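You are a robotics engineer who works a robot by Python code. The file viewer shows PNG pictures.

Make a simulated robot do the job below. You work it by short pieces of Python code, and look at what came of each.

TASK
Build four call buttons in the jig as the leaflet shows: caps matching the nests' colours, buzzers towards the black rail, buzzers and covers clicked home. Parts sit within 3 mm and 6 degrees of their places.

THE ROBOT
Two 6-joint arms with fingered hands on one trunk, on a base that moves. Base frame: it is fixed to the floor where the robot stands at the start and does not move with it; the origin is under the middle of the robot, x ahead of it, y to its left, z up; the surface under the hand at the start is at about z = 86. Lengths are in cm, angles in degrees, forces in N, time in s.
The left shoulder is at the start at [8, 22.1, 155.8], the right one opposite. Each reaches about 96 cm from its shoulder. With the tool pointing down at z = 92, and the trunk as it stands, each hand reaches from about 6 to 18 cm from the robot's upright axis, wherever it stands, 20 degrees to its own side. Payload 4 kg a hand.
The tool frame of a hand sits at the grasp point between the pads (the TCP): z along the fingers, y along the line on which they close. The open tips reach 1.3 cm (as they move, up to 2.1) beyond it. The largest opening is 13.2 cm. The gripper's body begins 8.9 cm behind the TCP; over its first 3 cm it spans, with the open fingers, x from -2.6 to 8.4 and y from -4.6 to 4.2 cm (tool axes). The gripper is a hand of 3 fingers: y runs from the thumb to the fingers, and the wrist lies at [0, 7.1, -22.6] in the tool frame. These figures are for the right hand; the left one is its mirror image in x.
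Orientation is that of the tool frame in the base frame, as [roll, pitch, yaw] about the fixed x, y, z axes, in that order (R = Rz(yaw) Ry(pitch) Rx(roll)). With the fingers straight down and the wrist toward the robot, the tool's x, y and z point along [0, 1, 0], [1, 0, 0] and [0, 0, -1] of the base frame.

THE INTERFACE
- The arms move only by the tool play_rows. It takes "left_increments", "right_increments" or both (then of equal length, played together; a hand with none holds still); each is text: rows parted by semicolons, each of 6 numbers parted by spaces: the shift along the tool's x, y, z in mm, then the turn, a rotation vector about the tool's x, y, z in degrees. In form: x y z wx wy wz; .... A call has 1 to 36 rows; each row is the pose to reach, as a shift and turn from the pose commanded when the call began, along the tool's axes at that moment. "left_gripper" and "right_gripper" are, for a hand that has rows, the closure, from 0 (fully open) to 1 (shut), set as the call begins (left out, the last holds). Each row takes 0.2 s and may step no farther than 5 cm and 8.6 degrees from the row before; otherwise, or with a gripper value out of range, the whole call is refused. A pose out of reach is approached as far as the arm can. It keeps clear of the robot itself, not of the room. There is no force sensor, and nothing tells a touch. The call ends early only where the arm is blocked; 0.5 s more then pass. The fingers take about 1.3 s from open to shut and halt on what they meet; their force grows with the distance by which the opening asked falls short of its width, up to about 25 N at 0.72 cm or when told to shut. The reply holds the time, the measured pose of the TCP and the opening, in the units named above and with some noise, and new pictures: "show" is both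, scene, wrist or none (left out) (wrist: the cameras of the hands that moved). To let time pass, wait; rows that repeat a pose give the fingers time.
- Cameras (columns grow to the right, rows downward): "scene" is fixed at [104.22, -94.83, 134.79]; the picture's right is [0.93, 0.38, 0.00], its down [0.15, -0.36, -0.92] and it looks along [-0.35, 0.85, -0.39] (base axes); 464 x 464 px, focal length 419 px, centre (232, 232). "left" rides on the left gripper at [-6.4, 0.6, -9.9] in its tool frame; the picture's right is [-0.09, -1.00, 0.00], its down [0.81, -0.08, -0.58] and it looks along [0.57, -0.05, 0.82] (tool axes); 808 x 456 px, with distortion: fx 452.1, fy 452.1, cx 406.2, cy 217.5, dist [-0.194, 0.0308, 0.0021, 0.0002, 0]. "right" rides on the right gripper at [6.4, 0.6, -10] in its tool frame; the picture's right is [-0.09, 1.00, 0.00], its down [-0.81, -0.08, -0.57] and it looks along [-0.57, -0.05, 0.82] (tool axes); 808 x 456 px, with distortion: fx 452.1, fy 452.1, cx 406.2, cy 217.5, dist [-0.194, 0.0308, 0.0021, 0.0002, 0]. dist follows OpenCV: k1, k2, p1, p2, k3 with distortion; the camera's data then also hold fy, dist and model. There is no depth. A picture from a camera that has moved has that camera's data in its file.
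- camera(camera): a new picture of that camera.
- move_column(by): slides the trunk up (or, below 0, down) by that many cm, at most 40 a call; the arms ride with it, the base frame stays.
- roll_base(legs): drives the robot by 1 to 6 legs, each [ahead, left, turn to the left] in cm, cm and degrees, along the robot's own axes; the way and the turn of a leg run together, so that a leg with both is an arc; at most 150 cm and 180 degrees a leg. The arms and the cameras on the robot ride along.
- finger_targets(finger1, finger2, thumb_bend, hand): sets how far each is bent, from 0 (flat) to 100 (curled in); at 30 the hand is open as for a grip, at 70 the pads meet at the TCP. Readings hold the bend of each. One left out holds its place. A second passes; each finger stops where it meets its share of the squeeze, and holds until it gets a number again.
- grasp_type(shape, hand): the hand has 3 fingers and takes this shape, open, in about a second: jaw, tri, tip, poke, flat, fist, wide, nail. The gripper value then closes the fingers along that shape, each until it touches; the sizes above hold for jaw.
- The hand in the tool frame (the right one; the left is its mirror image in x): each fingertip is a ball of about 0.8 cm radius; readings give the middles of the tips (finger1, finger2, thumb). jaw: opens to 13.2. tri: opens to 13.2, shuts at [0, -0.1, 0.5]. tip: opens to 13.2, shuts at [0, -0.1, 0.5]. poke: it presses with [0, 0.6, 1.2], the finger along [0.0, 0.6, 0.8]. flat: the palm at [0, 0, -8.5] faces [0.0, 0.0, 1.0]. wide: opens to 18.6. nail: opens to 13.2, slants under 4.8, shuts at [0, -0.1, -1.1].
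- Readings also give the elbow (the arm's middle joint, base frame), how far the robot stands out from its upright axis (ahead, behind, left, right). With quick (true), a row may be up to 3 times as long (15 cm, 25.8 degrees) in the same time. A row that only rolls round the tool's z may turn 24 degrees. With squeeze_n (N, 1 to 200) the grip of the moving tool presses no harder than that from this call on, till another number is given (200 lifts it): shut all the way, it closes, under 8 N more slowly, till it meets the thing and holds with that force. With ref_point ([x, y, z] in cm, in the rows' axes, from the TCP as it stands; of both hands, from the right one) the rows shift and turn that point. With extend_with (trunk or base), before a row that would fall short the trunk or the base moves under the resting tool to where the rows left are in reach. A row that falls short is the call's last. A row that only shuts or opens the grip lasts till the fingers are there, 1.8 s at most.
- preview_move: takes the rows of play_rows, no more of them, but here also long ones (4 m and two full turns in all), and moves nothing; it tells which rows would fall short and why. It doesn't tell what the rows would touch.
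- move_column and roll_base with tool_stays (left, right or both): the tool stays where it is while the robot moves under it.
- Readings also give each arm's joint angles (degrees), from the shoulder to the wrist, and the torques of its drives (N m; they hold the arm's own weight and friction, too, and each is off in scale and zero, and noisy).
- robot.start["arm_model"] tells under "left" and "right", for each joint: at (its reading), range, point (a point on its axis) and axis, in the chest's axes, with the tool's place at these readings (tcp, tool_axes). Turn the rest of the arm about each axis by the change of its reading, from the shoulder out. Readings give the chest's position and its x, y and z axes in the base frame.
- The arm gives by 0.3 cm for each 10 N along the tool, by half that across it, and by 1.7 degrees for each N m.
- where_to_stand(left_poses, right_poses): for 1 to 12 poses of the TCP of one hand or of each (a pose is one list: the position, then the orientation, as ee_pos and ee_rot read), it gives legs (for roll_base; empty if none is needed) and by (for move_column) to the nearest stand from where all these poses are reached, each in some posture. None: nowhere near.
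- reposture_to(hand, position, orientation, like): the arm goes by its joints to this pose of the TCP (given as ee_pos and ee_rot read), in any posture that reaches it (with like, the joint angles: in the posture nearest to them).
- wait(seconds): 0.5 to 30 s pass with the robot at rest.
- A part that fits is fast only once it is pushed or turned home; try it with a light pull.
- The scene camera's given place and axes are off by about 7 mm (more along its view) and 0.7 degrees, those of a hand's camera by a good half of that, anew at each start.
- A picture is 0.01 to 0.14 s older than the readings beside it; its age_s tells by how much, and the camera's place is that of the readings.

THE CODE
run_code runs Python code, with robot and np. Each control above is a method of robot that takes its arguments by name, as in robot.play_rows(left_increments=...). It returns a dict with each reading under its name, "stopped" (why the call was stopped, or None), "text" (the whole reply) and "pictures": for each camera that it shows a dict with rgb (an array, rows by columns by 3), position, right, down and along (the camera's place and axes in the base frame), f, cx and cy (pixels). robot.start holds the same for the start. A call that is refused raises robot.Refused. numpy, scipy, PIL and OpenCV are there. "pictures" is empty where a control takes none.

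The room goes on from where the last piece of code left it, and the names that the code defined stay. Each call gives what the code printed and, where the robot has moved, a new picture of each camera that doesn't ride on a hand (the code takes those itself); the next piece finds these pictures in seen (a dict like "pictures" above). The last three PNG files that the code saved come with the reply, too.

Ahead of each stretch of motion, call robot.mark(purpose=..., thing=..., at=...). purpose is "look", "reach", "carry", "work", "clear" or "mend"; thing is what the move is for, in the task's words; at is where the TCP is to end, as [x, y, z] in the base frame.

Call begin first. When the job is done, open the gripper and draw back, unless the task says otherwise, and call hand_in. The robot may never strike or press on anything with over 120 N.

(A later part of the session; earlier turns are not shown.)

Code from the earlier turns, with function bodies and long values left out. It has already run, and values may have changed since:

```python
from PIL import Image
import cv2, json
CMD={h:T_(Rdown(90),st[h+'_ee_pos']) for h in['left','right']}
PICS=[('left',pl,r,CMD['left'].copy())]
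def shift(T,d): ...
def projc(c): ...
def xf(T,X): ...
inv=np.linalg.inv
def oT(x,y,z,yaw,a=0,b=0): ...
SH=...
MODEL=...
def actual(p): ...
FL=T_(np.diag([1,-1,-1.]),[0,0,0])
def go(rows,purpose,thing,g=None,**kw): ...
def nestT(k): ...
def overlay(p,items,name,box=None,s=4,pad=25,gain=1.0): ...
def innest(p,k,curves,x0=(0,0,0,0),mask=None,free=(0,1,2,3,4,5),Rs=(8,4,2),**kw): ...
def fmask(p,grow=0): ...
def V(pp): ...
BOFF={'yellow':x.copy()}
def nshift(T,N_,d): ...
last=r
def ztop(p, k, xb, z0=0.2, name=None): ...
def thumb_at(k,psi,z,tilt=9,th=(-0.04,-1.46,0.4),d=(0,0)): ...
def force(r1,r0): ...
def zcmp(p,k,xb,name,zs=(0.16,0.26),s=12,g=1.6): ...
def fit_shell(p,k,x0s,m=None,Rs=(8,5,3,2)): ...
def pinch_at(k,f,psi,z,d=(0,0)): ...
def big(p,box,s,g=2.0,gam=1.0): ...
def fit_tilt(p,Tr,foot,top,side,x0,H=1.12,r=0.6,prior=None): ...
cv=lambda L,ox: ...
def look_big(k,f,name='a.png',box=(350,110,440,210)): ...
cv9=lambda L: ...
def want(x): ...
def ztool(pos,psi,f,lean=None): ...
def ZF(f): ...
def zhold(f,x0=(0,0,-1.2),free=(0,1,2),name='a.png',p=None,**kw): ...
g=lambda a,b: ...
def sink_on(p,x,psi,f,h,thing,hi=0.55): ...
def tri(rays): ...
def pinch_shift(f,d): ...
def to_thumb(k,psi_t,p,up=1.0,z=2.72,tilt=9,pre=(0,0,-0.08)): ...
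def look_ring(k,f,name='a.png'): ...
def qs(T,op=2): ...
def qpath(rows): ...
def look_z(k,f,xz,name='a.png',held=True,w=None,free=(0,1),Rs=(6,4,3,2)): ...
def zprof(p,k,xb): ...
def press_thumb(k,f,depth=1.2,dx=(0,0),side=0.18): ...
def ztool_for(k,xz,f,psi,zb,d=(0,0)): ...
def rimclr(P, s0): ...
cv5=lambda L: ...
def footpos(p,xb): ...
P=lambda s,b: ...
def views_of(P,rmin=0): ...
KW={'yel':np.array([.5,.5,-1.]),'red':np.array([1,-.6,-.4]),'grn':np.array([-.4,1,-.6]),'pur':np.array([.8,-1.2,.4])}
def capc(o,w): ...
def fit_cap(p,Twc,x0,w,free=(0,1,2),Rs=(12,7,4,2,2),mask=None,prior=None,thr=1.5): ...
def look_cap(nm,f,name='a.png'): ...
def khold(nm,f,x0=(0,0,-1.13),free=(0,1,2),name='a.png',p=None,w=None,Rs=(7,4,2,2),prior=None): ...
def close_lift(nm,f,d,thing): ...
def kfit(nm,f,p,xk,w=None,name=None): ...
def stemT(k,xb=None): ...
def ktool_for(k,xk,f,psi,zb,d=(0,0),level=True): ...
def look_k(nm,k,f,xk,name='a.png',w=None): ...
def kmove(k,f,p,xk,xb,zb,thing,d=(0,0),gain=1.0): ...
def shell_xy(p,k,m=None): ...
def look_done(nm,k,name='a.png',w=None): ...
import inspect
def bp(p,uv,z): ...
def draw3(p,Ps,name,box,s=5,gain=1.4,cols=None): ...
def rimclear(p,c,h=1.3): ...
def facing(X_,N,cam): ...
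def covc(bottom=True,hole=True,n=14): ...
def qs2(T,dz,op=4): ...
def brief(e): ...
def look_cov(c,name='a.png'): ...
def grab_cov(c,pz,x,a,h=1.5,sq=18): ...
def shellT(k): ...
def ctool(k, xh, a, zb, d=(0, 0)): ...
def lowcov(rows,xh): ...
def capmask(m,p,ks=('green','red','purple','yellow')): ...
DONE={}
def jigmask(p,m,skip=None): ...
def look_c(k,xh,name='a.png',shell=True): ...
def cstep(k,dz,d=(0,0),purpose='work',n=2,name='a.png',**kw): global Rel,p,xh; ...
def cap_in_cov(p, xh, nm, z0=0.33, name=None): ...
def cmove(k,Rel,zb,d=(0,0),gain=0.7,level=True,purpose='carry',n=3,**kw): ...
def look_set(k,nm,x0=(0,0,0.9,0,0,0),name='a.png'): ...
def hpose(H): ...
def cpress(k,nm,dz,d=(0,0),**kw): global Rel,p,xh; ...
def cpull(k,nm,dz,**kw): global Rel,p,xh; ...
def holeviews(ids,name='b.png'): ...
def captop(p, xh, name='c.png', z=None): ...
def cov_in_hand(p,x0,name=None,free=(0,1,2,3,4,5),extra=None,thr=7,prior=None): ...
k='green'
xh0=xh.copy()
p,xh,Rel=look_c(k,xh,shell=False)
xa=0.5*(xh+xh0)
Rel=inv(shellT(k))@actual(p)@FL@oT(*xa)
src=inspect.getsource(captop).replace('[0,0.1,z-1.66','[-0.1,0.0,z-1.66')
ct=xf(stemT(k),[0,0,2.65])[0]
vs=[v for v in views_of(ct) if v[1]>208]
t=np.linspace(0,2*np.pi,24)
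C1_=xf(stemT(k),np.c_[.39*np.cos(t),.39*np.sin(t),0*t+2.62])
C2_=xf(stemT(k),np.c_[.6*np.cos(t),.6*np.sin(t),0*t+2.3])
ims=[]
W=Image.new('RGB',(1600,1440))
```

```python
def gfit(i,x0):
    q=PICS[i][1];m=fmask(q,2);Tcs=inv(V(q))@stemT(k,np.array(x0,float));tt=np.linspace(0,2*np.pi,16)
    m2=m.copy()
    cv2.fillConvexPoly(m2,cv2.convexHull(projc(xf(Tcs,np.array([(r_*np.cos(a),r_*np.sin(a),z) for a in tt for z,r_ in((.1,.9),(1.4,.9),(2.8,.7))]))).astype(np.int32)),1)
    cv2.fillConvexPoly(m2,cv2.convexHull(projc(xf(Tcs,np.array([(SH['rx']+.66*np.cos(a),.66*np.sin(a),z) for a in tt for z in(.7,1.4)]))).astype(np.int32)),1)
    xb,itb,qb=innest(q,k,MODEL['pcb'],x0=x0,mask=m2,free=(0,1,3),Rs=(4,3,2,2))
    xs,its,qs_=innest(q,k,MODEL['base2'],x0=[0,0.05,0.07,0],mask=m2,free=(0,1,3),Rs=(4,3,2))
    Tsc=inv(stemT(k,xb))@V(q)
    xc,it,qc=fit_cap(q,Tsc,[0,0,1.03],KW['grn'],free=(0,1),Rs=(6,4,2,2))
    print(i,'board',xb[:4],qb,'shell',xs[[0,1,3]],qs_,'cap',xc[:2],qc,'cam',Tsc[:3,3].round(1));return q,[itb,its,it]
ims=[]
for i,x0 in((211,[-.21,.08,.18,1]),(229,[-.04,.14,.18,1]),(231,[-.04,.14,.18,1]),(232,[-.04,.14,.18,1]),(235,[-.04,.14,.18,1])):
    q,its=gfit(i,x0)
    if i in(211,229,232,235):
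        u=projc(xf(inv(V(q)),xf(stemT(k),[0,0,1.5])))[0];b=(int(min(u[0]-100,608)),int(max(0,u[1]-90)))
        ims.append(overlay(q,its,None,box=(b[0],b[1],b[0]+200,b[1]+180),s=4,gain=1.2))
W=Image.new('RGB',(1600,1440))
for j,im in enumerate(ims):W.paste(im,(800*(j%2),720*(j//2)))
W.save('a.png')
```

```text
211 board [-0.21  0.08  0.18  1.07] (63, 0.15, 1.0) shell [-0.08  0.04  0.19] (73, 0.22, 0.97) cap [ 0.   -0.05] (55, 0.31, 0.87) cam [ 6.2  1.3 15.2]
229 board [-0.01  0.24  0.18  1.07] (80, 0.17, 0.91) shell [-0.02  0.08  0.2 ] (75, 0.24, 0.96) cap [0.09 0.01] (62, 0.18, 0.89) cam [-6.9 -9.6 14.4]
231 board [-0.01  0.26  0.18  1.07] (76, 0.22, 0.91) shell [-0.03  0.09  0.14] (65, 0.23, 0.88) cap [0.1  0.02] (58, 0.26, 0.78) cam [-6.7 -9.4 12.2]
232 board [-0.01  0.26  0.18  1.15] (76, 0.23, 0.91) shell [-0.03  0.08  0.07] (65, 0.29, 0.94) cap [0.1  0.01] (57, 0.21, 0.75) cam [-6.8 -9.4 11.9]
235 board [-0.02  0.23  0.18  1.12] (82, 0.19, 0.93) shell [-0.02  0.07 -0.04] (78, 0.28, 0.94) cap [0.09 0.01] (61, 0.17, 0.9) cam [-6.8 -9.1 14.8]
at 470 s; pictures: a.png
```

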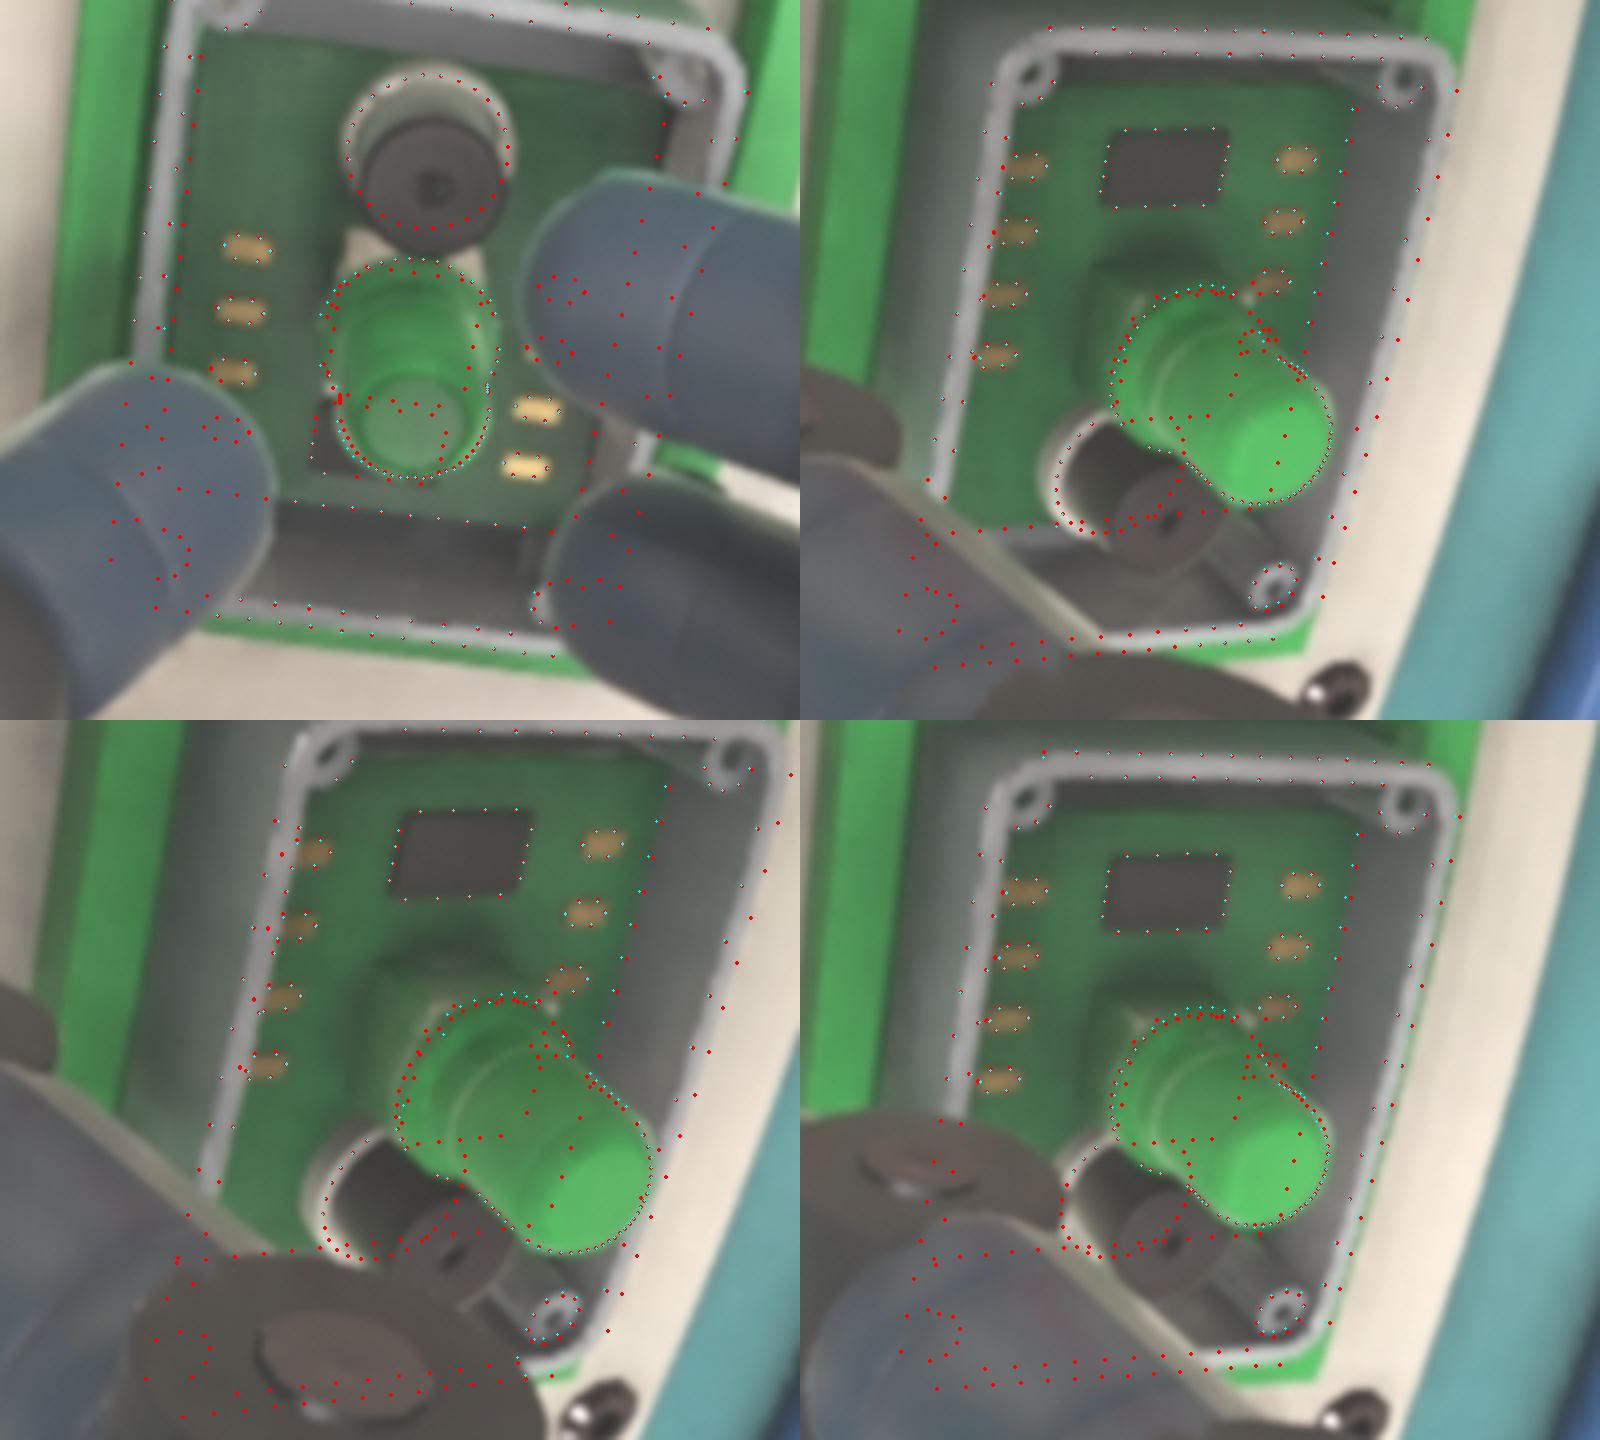

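```python
def gfit2(k,nm,i,x0,cap=True,z=0.18):
    q=PICS[i][1];m=fmask(q,2);x0=np.array(x0,float);x0[2]=z;Tcs=inv(V(q))@stemT(k,x0);tt=np.linspace(0,2*np.pi,16)
    m2=m.copy()
    cv2.fillConvexPoly(m2,cv2.convexHull(projc(xf(Tcs,np.array([(r_*np.cos(a),r_*np.sin(a),z) for a in tt for z,r_ in((.1,.9),(1.4,.9),(2.8,.7))]))).astype(np.int32)),1)
    cv2.fillConvexPoly(m2,cv2.convexHull(projc(xf(Tcs,np.array([(SH['rx']+.66*np.cos(a),.66*np.sin(a),z) for a in tt for z in(.7,1.4)]))).astype(np.int32)),1)
    xb,itb,qb=innest(q,k,MODEL['pcb'],x0=x0,mask=m2,free=(0,1,3),Rs=(5,3,2,2))
    xs,its,qs_=innest(q,k,MODEL['base2'],x0=[*BOFF[k][:2],0.07,0],mask=m2,free=(0,1,3),Rs=(4,3,2))
    Tsc=inv(stemT(k,xb))@V(q);its_=[itb,its]
    xc=[0,0];qc=''
    if cap:xc,it,qc=fit_cap(q,Tsc,[0,0,1.03],KW[nm],free=(0,1),Rs=(6,4,2,2));its_.append(it)
    print(k,i,'board',xb[[0,1,3]],qb,'shell',xs[[0,1,3]],qs_,'cap',np.round(xc[:2],2),qc,'cam',Tsc[:3,3].round(1));return q,its_
for k_ in('red','purple'):
    print(k_,[(a,b) for a,b,_ in sorted(views_of(xf(stemT(k_),[0,0,0.3])[0]),key=lambda a:a[1]) if b>186])
ims=[]
for k_,nm_,i,x0 in(('red','red',201,[-.04,.13,0,0]),('red','red',215,[.1,.25,0,0]),('red','red',225,[.1,.25,0,0]),('purple','pur',190,[.05,-.03,0,-.7]),('purple','pur',215,[.1,-.03,0,-.7]),('purple','pur',225,[.1,-.03,0,-.7])):
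    try:
        q,its=gfit2(k_,nm_,i,x0)
        u=projc(xf(inv(V(q)),xf(stemT(k_),[0,0,1.0])))[0];b=(int(min(u[0]-100,608)),int(min(276,max(0,u[1]-90))))
        ims.append(overlay(q,its,None,box=(b[0],b[1],b[0]+200,b[1]+180),s=3,gain=1.2))
    except Exception as e:print(k_,i,e)
W=Image.new('RGB',(1800,1080))
for j,im in enumerate(ims):W.paste(im,(600*(j%3),540*(j//3)))
W.save('a.png')
```

```text
red [(14.7, 196), (14.2, 197), (14.1, 198), (13.7, 199), (13.6, 200), (15.5, 201), (21.3, 207), (21.0, 208), (20.7, 209), (20.6, 210), (22.0, 211), (18.1, 215), (16.9, 216), (16.6, 217), (16.6, 218), (16.4, 219), (16.4, 220), (16.2, 221), (16.1, 222), (16.4, 223), (16.4, 224), (18.2, 225), (15.7, 239), (14.4, 240), (14.2, 241), (14.3, 242), (14.7, 243), (14.4, 244), (14.2, 245), (13.7, 246), (13.3, 247), (13.8, 248), (13.5, 249), (15.6, 250), (17.7, 254), (17.0, 255)]
purple [(15.5, 190), (19.0, 207), (18.8, 208), (18.6, 209), (21.7, 215), (20.7, 216), (20.5, 217), (20.5, 218), (20.4, 219), (20.3, 220), (20.2, 221), (20.2, 222), (20.4, 223), (20.1, 224), (21.7, 225), (15.6, 229), (14.1, 230), (13.5, 231), (13.3, 232), (13.8, 233), (13.5, 234), (16.0, 235)]
red 201 board [-0.04  0.13 -0.06] (95, 0.15, 0.97) shell [-0.01  0.05 -0.02] (85, 0.22, 0.95) cap [0.   0.01] (60, 0.43, 0.82) cam [ 6.7  2.2 14.1]
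red 215 board [0.19 0.31 0.01] (87, 0.19, 0.97) shell [0.07 0.09 0.18] (73, 0.25, 0.97) cap [0.09 0.06] (62, 0.32, 0.82) cam [-6.7 -9.6 14.3]
red 225 board [0.18 0.31 0.  ] (80, 0.13, 0.9) shell [0.07 0.09 0.16] (66, 0.34, 0.91) cap [0.09 0.05] (62, 0.22, 0.84) cam [-6.6 -9.7 14.5]
purple 190 board [ 0.07 -0.03 -0.71] (99, 0.09, 1.0) shell [-0.01 -0.07  0.16] (79, 0.25, 0.95) cap [-0.03 -0.03] (61, 0.4, 0.98) cam [-6.8 -0.3 14.3]
purple 215 board [ 0.24 -0.04 -0.57] (103, 0.18, 1.0) shell [ 0.05 -0.06  0.12] (109, 0.2, 0.98) cap [ 0.04 -0.04] (63, 0.22, 0.95) cam [-16.8   0.8  14.3]
purple 225 board [ 0.23 -0.03 -0.53] (105, 0.21, 1.0) shell [ 0.03 -0.06  0.15] (109, 0.24, 0.96) cap [ 0.03 -0.05] (63, 0.24, 0.92) cam [-16.6   0.7  14.5]
at 470 s; pictures: a.png
```

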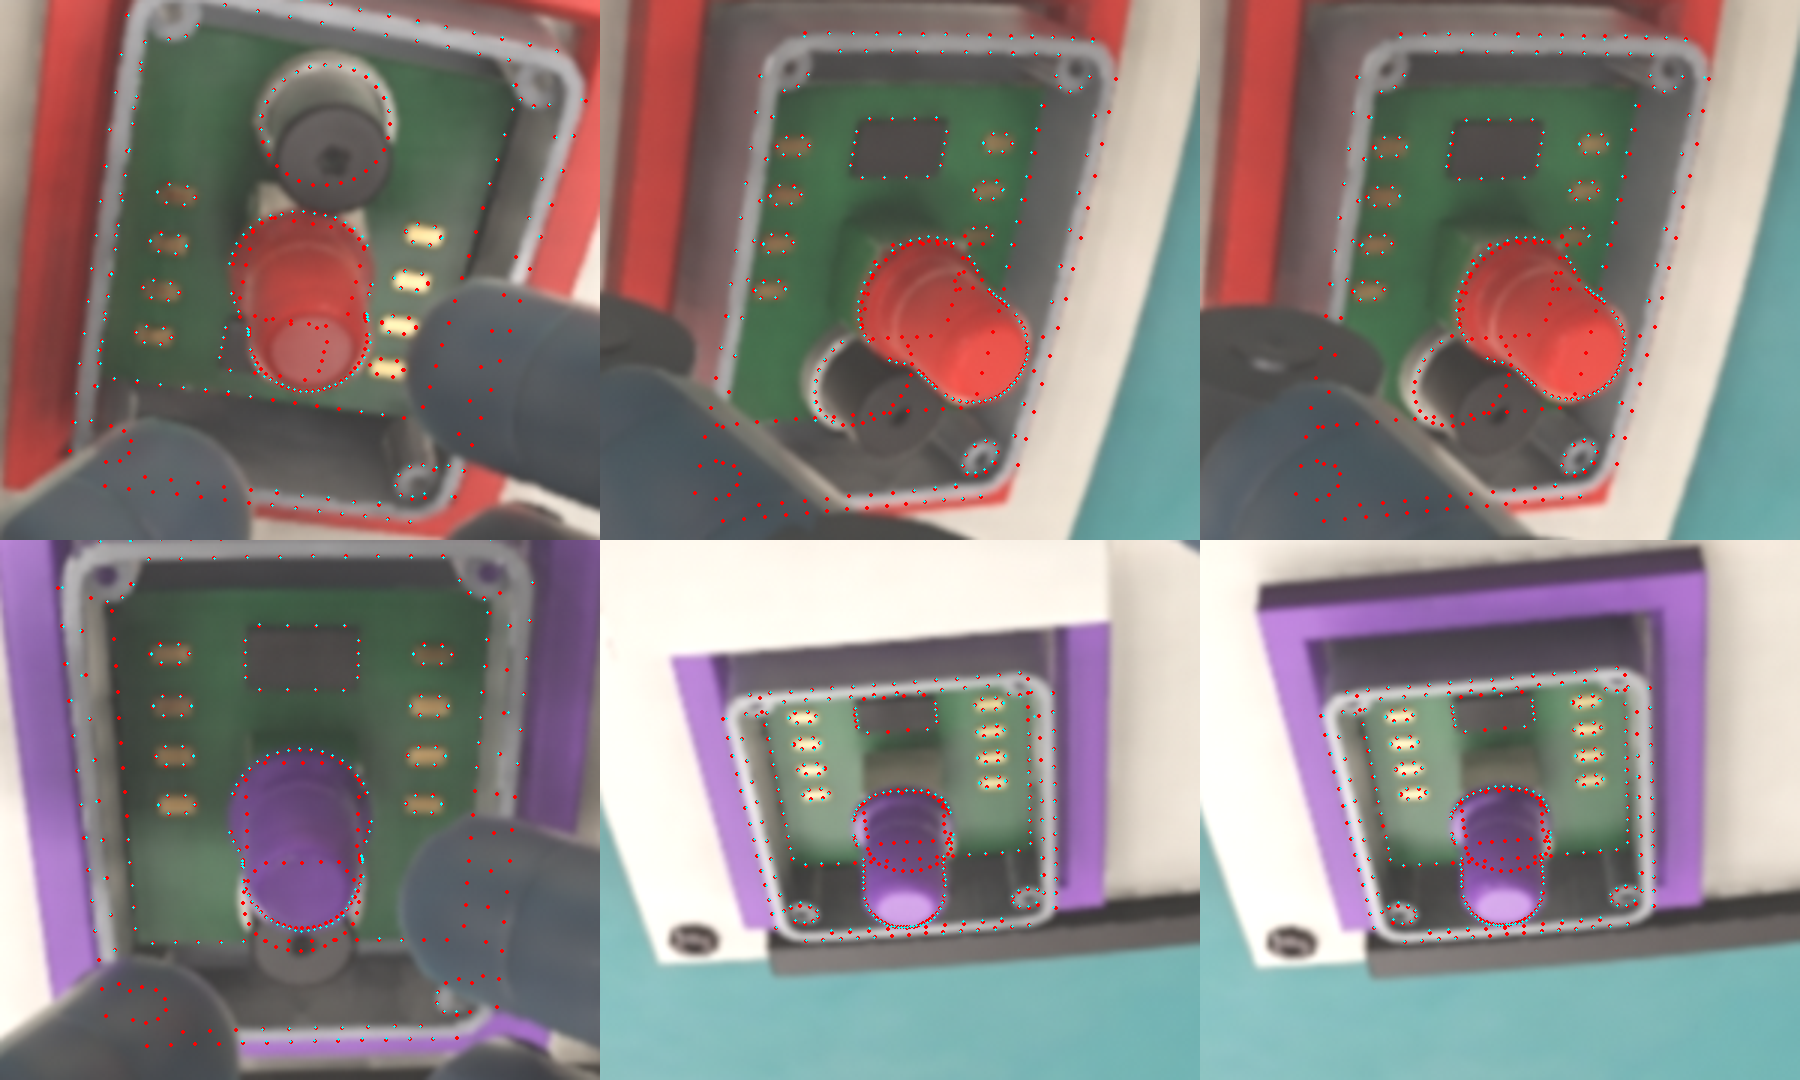

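```python
T0=CMD['right'].copy();S=shellT(k)
r=go([nshift(T0,S,[0.07,0,0.0]),nshift(T0,S,[0.13,0.0,-0.02])],'carry','cover')
p,xh,Rel=look_c(k,xh,shell=False)
xa=0.5*(xh+xh0);Rel=inv(shellT(k))@actual(p)@FL@oT(*xa);print(Rel[:3,3],np.degrees(Rel[:2,2]))
xt=captop(p,xh,name='b.png',z=3.15)
```

```text
t 470.6 stopped None base [24.54, -20.2, 14.4] chest [24.63, -20.16, 158.07]
right [48.2, -31.33, 90.96] [179.6, 0.2, -101.9] w 5.93 q [-55.4, -40.3, 0.0, 113.8, -41.4, -72.2, -85.4] err [-0.03  0.01 -0.06] [ 0.18 -0.33 -0.22]
cover in hand [-0.01  0.09 -1.5  90.16 -0.21 -0.62] (80, 0.15, 0.91)
located [ 48.1  -31.29  91.01] psi 167.95 tilt [-0.4   0.18] vs meas [-0.02  0.09  0.   -0.01 -0.    0.08] vs cmd [-0.13  0.05 -0.01] 39 med 0.10
cover on shell [ 0.03 -0.03  1.96] yaw 0.01 tilt [-0.2   0.12] | hole from stem [ 0.14 -0.06]
[ 0.04 -0.02  1.97] [-0.27  0.01]
cap top in shell frame [ 0.02 -0.01] (18, 0.13, 0.83)
at 471 s; pictures: scene, a.png, b.png
```

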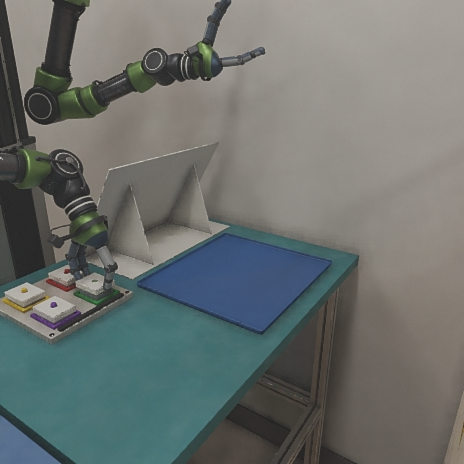

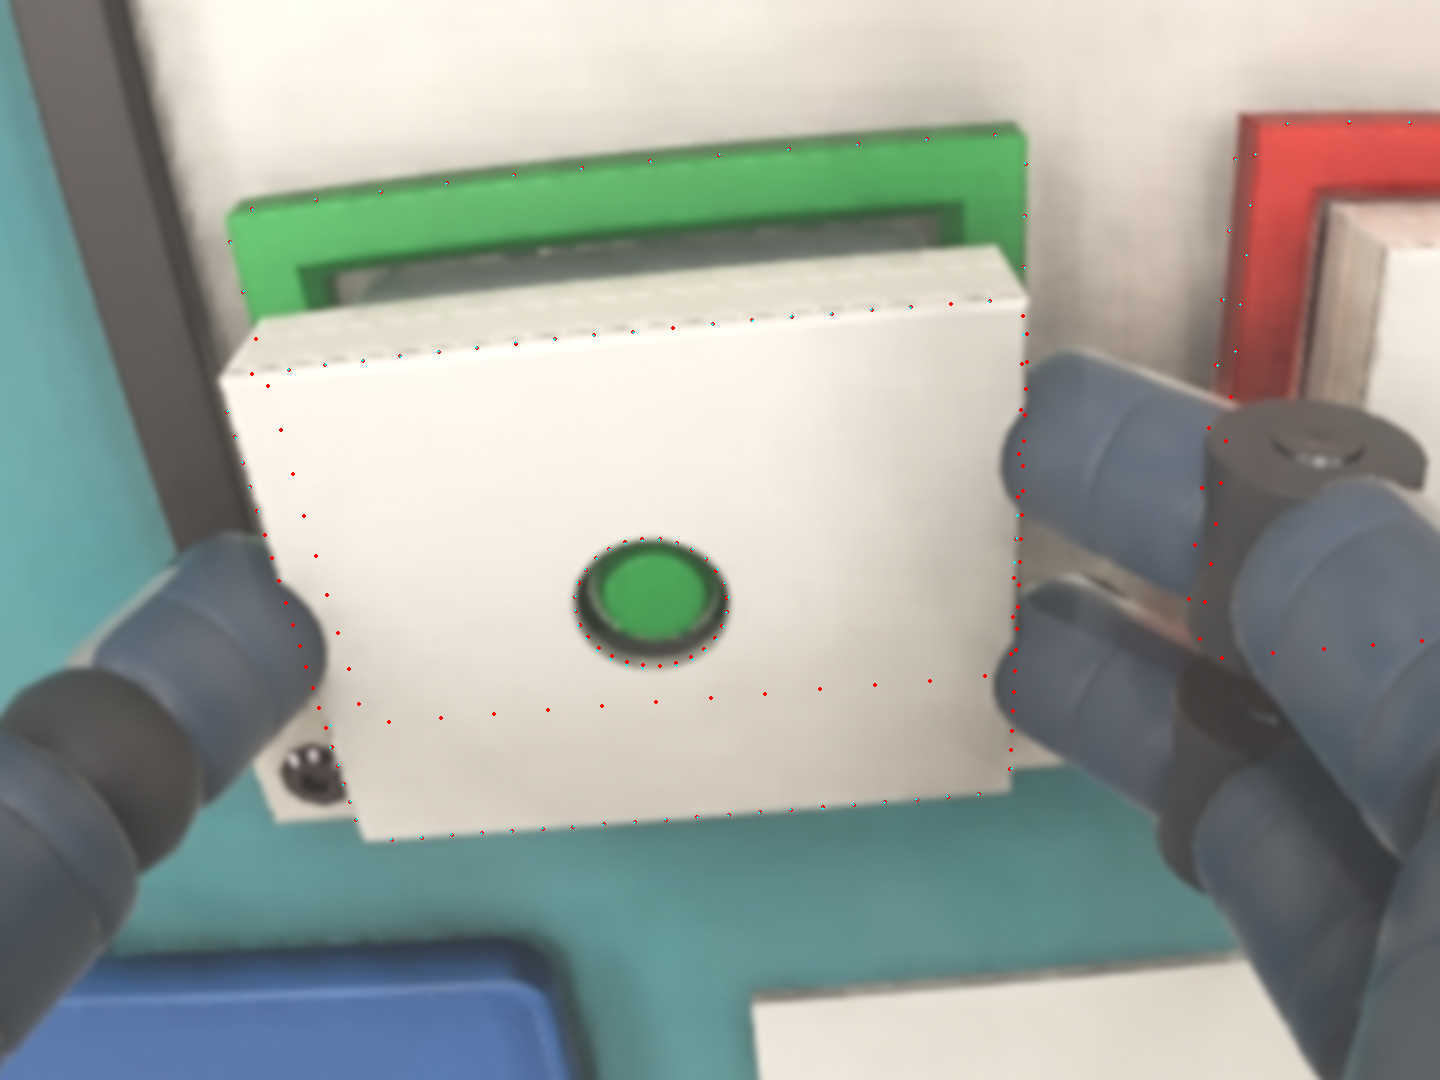

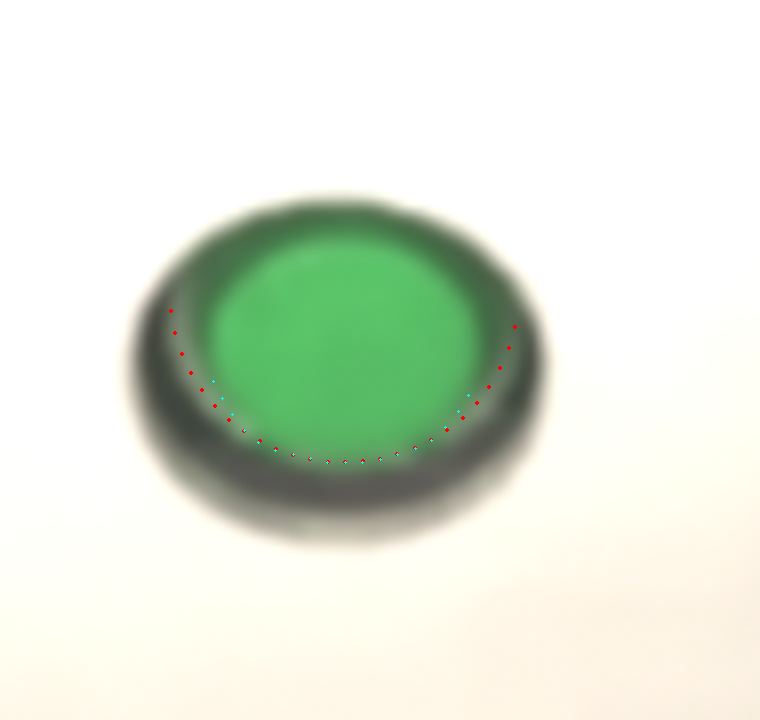

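```python
rfree=last;T0=CMD['right'].copy()
r=go([nshift(T0,S,[0,0,-0.25]),nshift(T0,S,[0,0.01,-0.6]),nshift(T0,S,[0,0.02,-0.92])],'carry','cover')
p,xh,Rel=look_c(k,xh,shell=False);print(last['right_fingertips']);force(last,rfree)
src=inspect.getsource(cap_in_cov).replace('prior=[30,3,.01]','prior=[30,3,.01] if abs(np.cos(np.radians(xh[3])))>.5 else [3,30,.01]');exec(src);cap_in_cov(p,xh,'grn')
```

```text
t 471.6 stopped None base [24.54, -20.2, 14.4] chest [24.64, -20.16, 158.07]
right [48.12, -31.15, 90.17] [179.6, 0.3, -101.9] w 5.93 q [-55.4, -39.7, 0.0, 112.1, -41.7, -71.3, -84.5] err [-0.11  0.18  0.07] [ 0.18 -0.43 -0.22]
cover in hand [-0.09  0.09 -1.43 90.48  2.77  0.16] (76, 0.24, 0.75)
located [ 48.13 -31.22  90.17] psi 167.97 tilt [-0.42  0.32] vs meas [-0.   -0.03  0.04  0.   -0.    0.03] vs cmd [-0.1   0.1   0.06] 36 med 0.08
cover on shell [0.04 0.14 1.18] yaw 0.36 tilt [ 0.66 -3.  ] | hole from stem [0.17 0.03]
[[1.22, 3.66, 0.45], [-1.15, 3.8, 0.45], [0.06, -3.9, 0.43]]
dtau [-0.24  0.86 -0.23  1.26 -0.05  0.13  0.06] F [ 0.6 -1.  -3.1] Jz [ 0.    0.12  0.33 -0.07 -0.01  0.  ]
cap in cover [-0.02  0.04  0.11] (30, 0.21, 0.87)
at 472 s; pictures: scene, a.png
```

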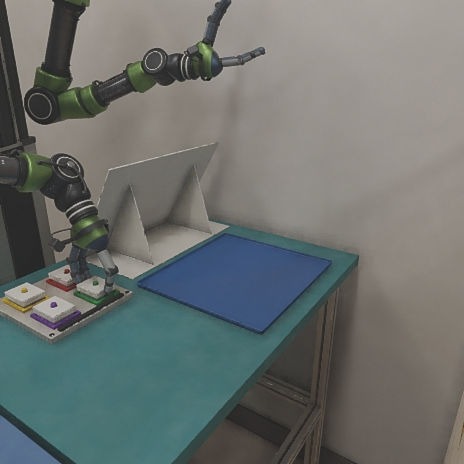

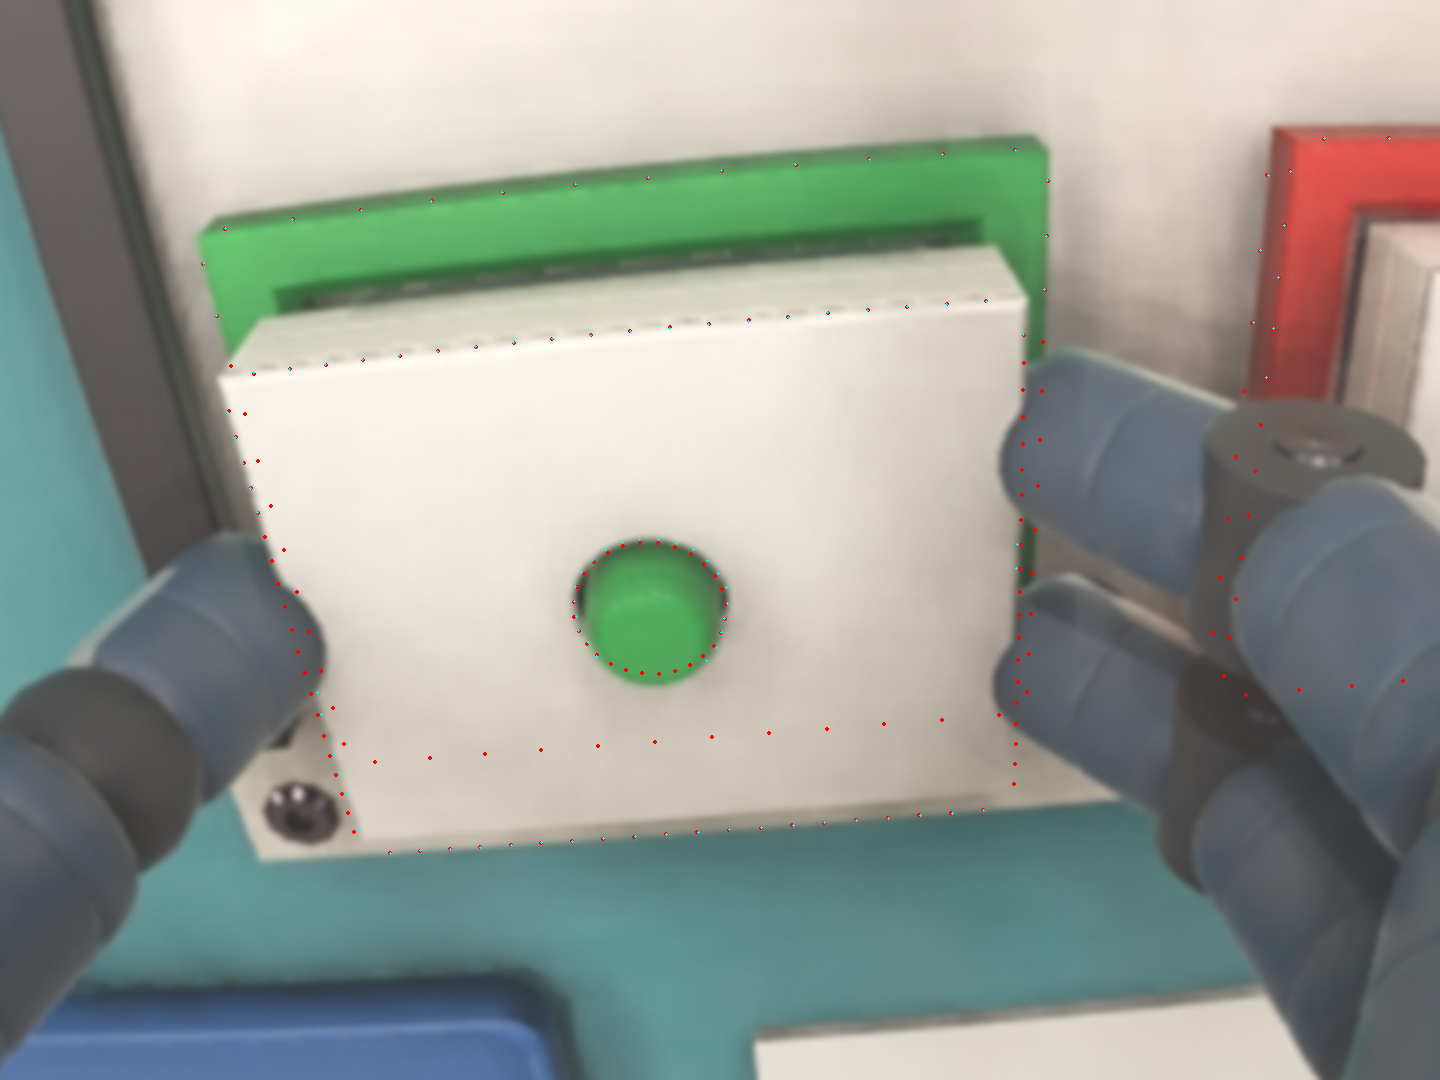

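```python
SKIP=['top1']
xh,_=cov_in_hand(p,[-0.02,0.1,-1.52,90.2,0.0,-0.6]);Rel=inv(shellT(k))@actual(p)@FL@oT(*xh);print(Rel[:3,3],np.degrees(Rel[:2,2]));cap_in_cov(p,xh,'grn')
assert Rel[2,3]<1.18
rfree=last
cpress(k,'grn',0.9+Rel[2,3]-1.0,(-0.5*(Rel[0,3]-0.03),-0.5*Rel[1,3]),squeeze_n=22)
```

```text
cover in hand [-0.02  0.1  -1.53 90.17 -0.02 -0.56] (54, 0.18, 0.98)
[0.06 0.07 1.08] [-0.09 -0.21]
cap in cover [-0.02  0.03  0.24] (30, 0.18, 0.87)
t 472.6 stopped None base [24.54, -20.2, 14.4] chest [24.38, -20.2, 158.0]
right [48.12, -31.11, 89.83] [179.7, 0.4, -101.9] w 5.9 q [-55.0, -39.6, 0.0, 111.3, -41.9, -70.5, -84.3] err [-0.09  0.24  0.71] [ 0.28 -0.53 -0.22]
cover in hand [-0.01  0.11 -1.34 90.19 -0.13 -0.5 ] (52, 0.13, 0.94)
located [ 48.1  -31.23  89.82] psi 168.00 tilt [-0.33  0.43] vs meas [ 0.04  0.03  0.01 -0.01  0.    0.07] vs cmd [-0.11  0.13  0.7 ] 36 med 0.10
cover on shell [0.04 0.04 0.92] yaw 0.09 tilt [-0.1  -0.22] | hole from stem [ 0.16 -0.  ]
[[1.22, 3.66, 0.45], [-1.19, 3.77, 0.53], [0.06, -3.9, 0.43]]
dtau [ 0.42 -1.82  0.28 -5.36  1.2   0.24  0.07] F [-0.4 -0.1 16.9] Jz [ 0.    0.12  0.32 -0.07 -0.01  0.  ]
cap in cover [-0.    0.03  0.39] (29, 0.25, 0.93)
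cmd z 89.12 tool z 89.82 cover z 0.92 in hand -1.34 Fz 16.9
at 473 s; pictures: scene, a.png
```

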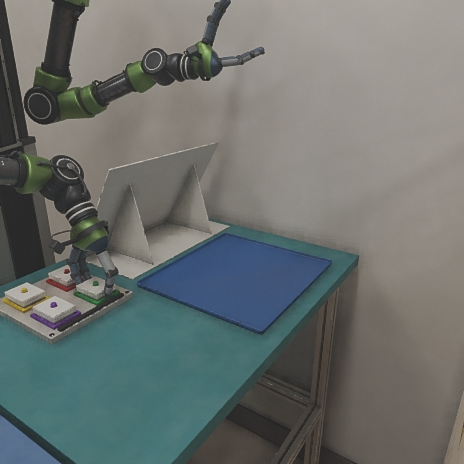

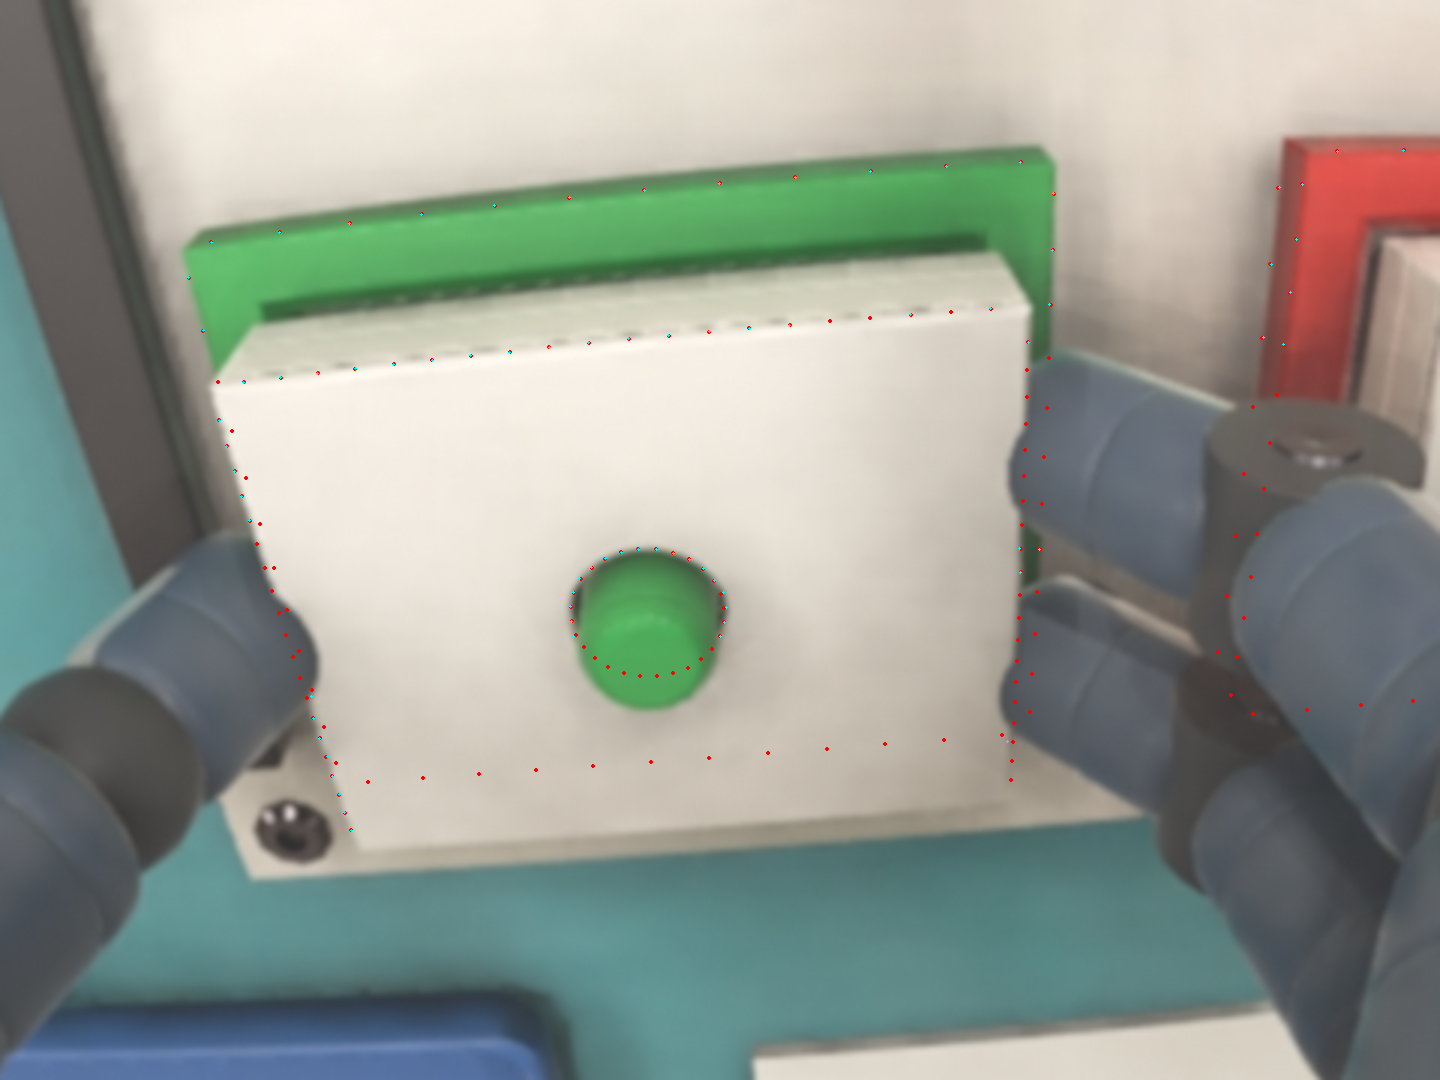

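```python
xh=xh-[0,0,0.07,0,0,0]
cpull(k,'grn',1.14,squeeze_n=10)
```

```text
t 473.8 stopped None base [24.54, -20.2, 14.4] chest [24.55, -20.15, 157.91]
right [48.2, -31.34, 90.28] [179.6, 0.3, -101.9] w 5.96 q [-54.9, -40.0, 0.0, 112.4, -41.7, -71.0, -84.9] err [-0.01  0.01  0.02] [ 0.18 -0.43 -0.22]
cover in hand [-0.02  0.13 -1.54 90.05  0.19 -0.84] (53, 0.19, 0.96)
located [ 48.16 -31.39  90.27] psi 167.98 tilt [-0.42  0.27] vs meas [ 0.02  0.02 -0.01 -0.01 -0.    0.06] vs cmd [-0.06 -0.03  0.  ] 36 med 0.09
cover on shell [ 0.14 -0.09  1.18] yaw -0.08 tilt [-0.37 -0.37] | hole from stem [ 0.25 -0.14]
[[1.28, 3.78, 0.44], [-1.26, 3.81, 0.49], [0.06, -3.9, 0.43]]
dtau [-0.78 -1.35 -0.28 -0.2  -0.09 -0.14  0.  ] F [ 2.6  1.2 -1.8] Jz [ 0.    0.12  0.33 -0.07 -0.01  0.  ]
cap in cover [0.   0.03 0.4 ] (30, 0.21, 0.87)
cmd z 90.26 tool z 90.27 cover z 1.18 in hand -1.54 Fz -1.8
at 474 s; pictures: scene, a.png
```

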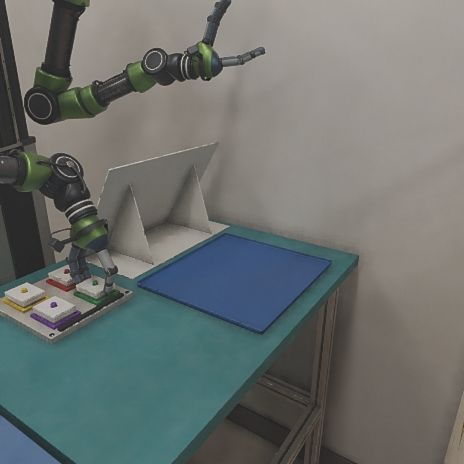

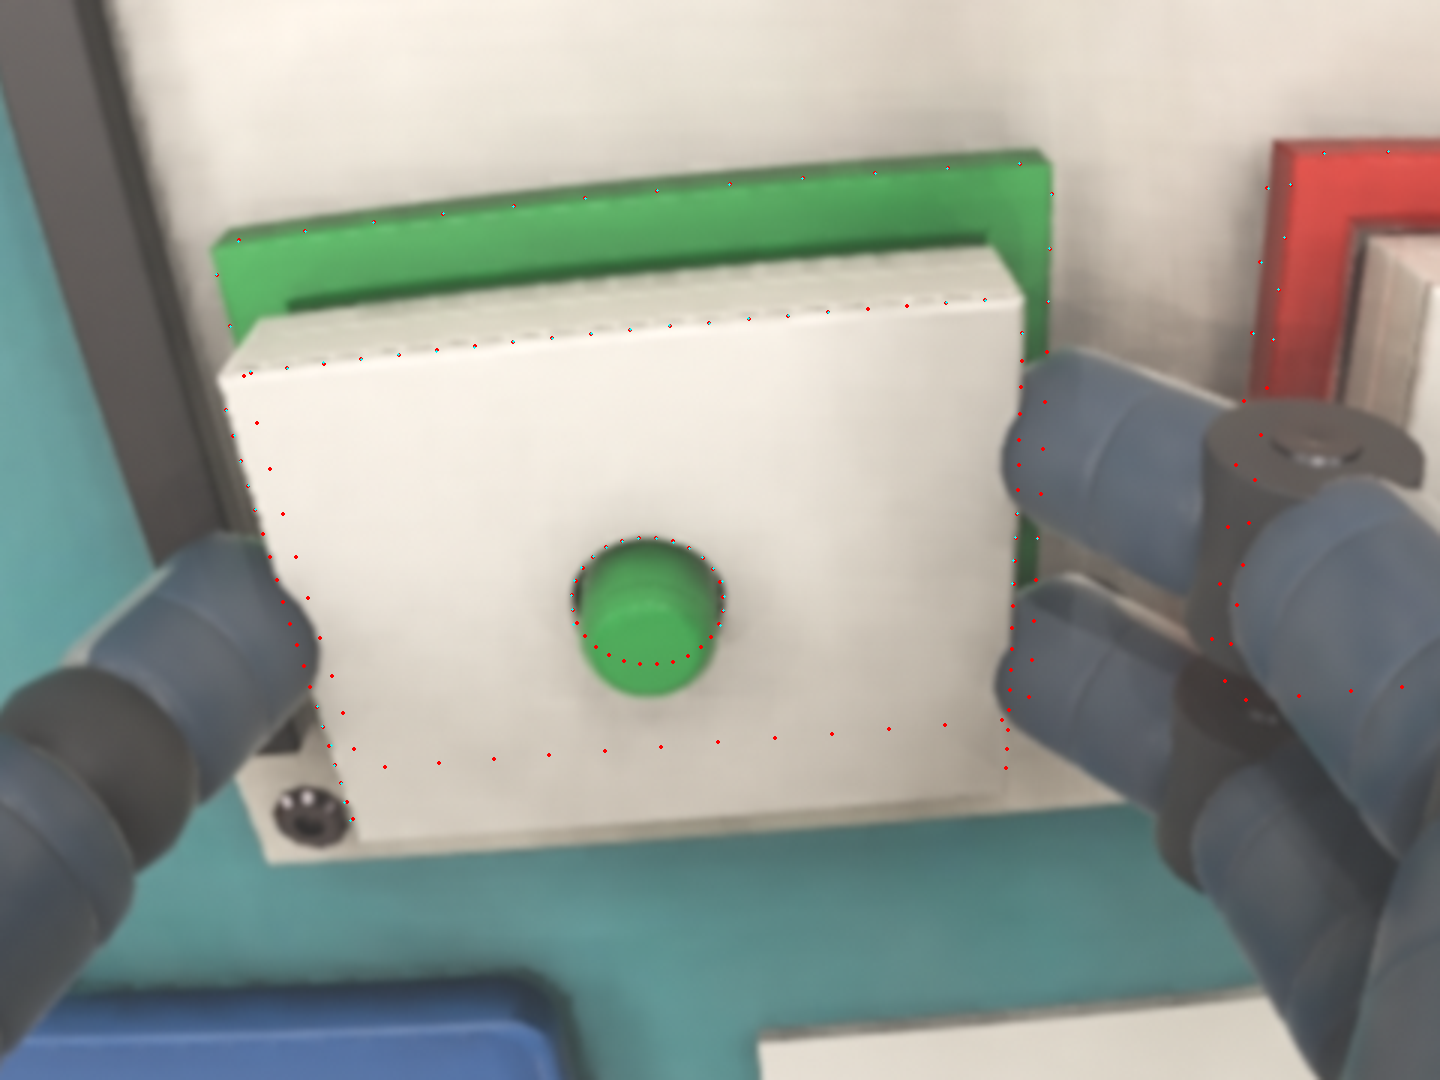

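```python
r=cmove(k,Rel,0.78,d=(0.08,-0.04),gain=0.4,n=2,purpose='work',squeeze_n=8)
p,xh,Rel=look_c(k,xh,shell=False);print(last['right_fingertips']);F=force(last,rfree);cap_in_cov(p,xh,'grn')
if Rel[2,3]<0.98 and abs(Rel[:2,2]).max()<0.025:
    T0=CMD['right'].copy();x0=hpose(inv(nestT(k))@shellT(k)@Rel);x0[4:]=0;x0[2]=0.9
    r=go([T0,T0,T0,shift(T0,[0,0,0.5]),shift(T0,[0,0,1.5]),shift(T0,[0,0,2.6])],'clear','cover',g=0.43,squeeze_n=12)
    p,xcv=look_set(k,'grn',x0=x0,name='b.png');DONE[k]=nestT(k)@oT(*xcv)
```

```text
t 474.6 stopped None base [24.54, -20.2, 14.4] chest [24.55, -20.14, 157.92]
right [48.1, -31.4, 90.11] [179.0, -0.2, -102.1] w 6.01 q [-54.5, -39.7, 0.0, 111.8, -41.3, -70.8, -85.4] err [-0.1  -0.07  0.24] [-0.27 -0.08  0.01]
cover in hand [-0.04  0.12 -1.51 90.08  0.19 -0.97] (53, 0.12, 0.98)
located [ 48.09 -31.35  89.99] psi 167.94 tilt [-1.   -0.03] vs meas [-0.02  0.02  0.05  0.01 -0.    0.01] vs cmd [-0.11 -0.02  0.12] 36 med 0.07
cover on shell [ 0.05 -0.07  0.93] yaw -0.08 tilt [-0.    0.04] | hole from stem [ 0.16 -0.1 ]
[[1.28, 3.78, 0.44], [-1.26, 3.81, 0.49], [0.06, -3.9, 0.43]]
dtau [ 0.67 -1.67 -0.16 -0.97 -0.04 -0.14 -0.22] F [-0.3  2.4  0.7] Jz [ 0.    0.11  0.32 -0.06 -0.01 -0.  ]
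cap in cover [-0.    0.04  0.39] (30, 0.24, 0.93)
t 477.1 stopped None base [24.54, -20.2, 14.4] chest [24.56, -20.16, 157.92]
right [47.95, -31.24, 92.4] [179.0, -0.2, -102.1] w 7.56 q [-55.2, -41.1, 0.0, 116.8, -40.5, -73.9, -87.3] err [-0.25  0.09 -0.07] [-0.27 -0.08  0.01]
located [ 47.98 -31.26  92.49] psi 167.96 tilt [-1.    0.05] vs meas [-0.09  0.01  0.    0.04 -0.01 -0.01] vs cmd [-0.22  0.06  0.03] 48 med 0.16
cover in nest [-0.04 -0.01  0.93  0.02] (95, 0.13, 0.98) free [-0.04 -0.02  0.94 -0.02 -0.32 -0.05] (95, 0.11, 0.98)
cap in cover [-0.    0.03  0.39] (30, 0.27, 0.87)
at 477 s; pictures: scene, a.png, b.png
```

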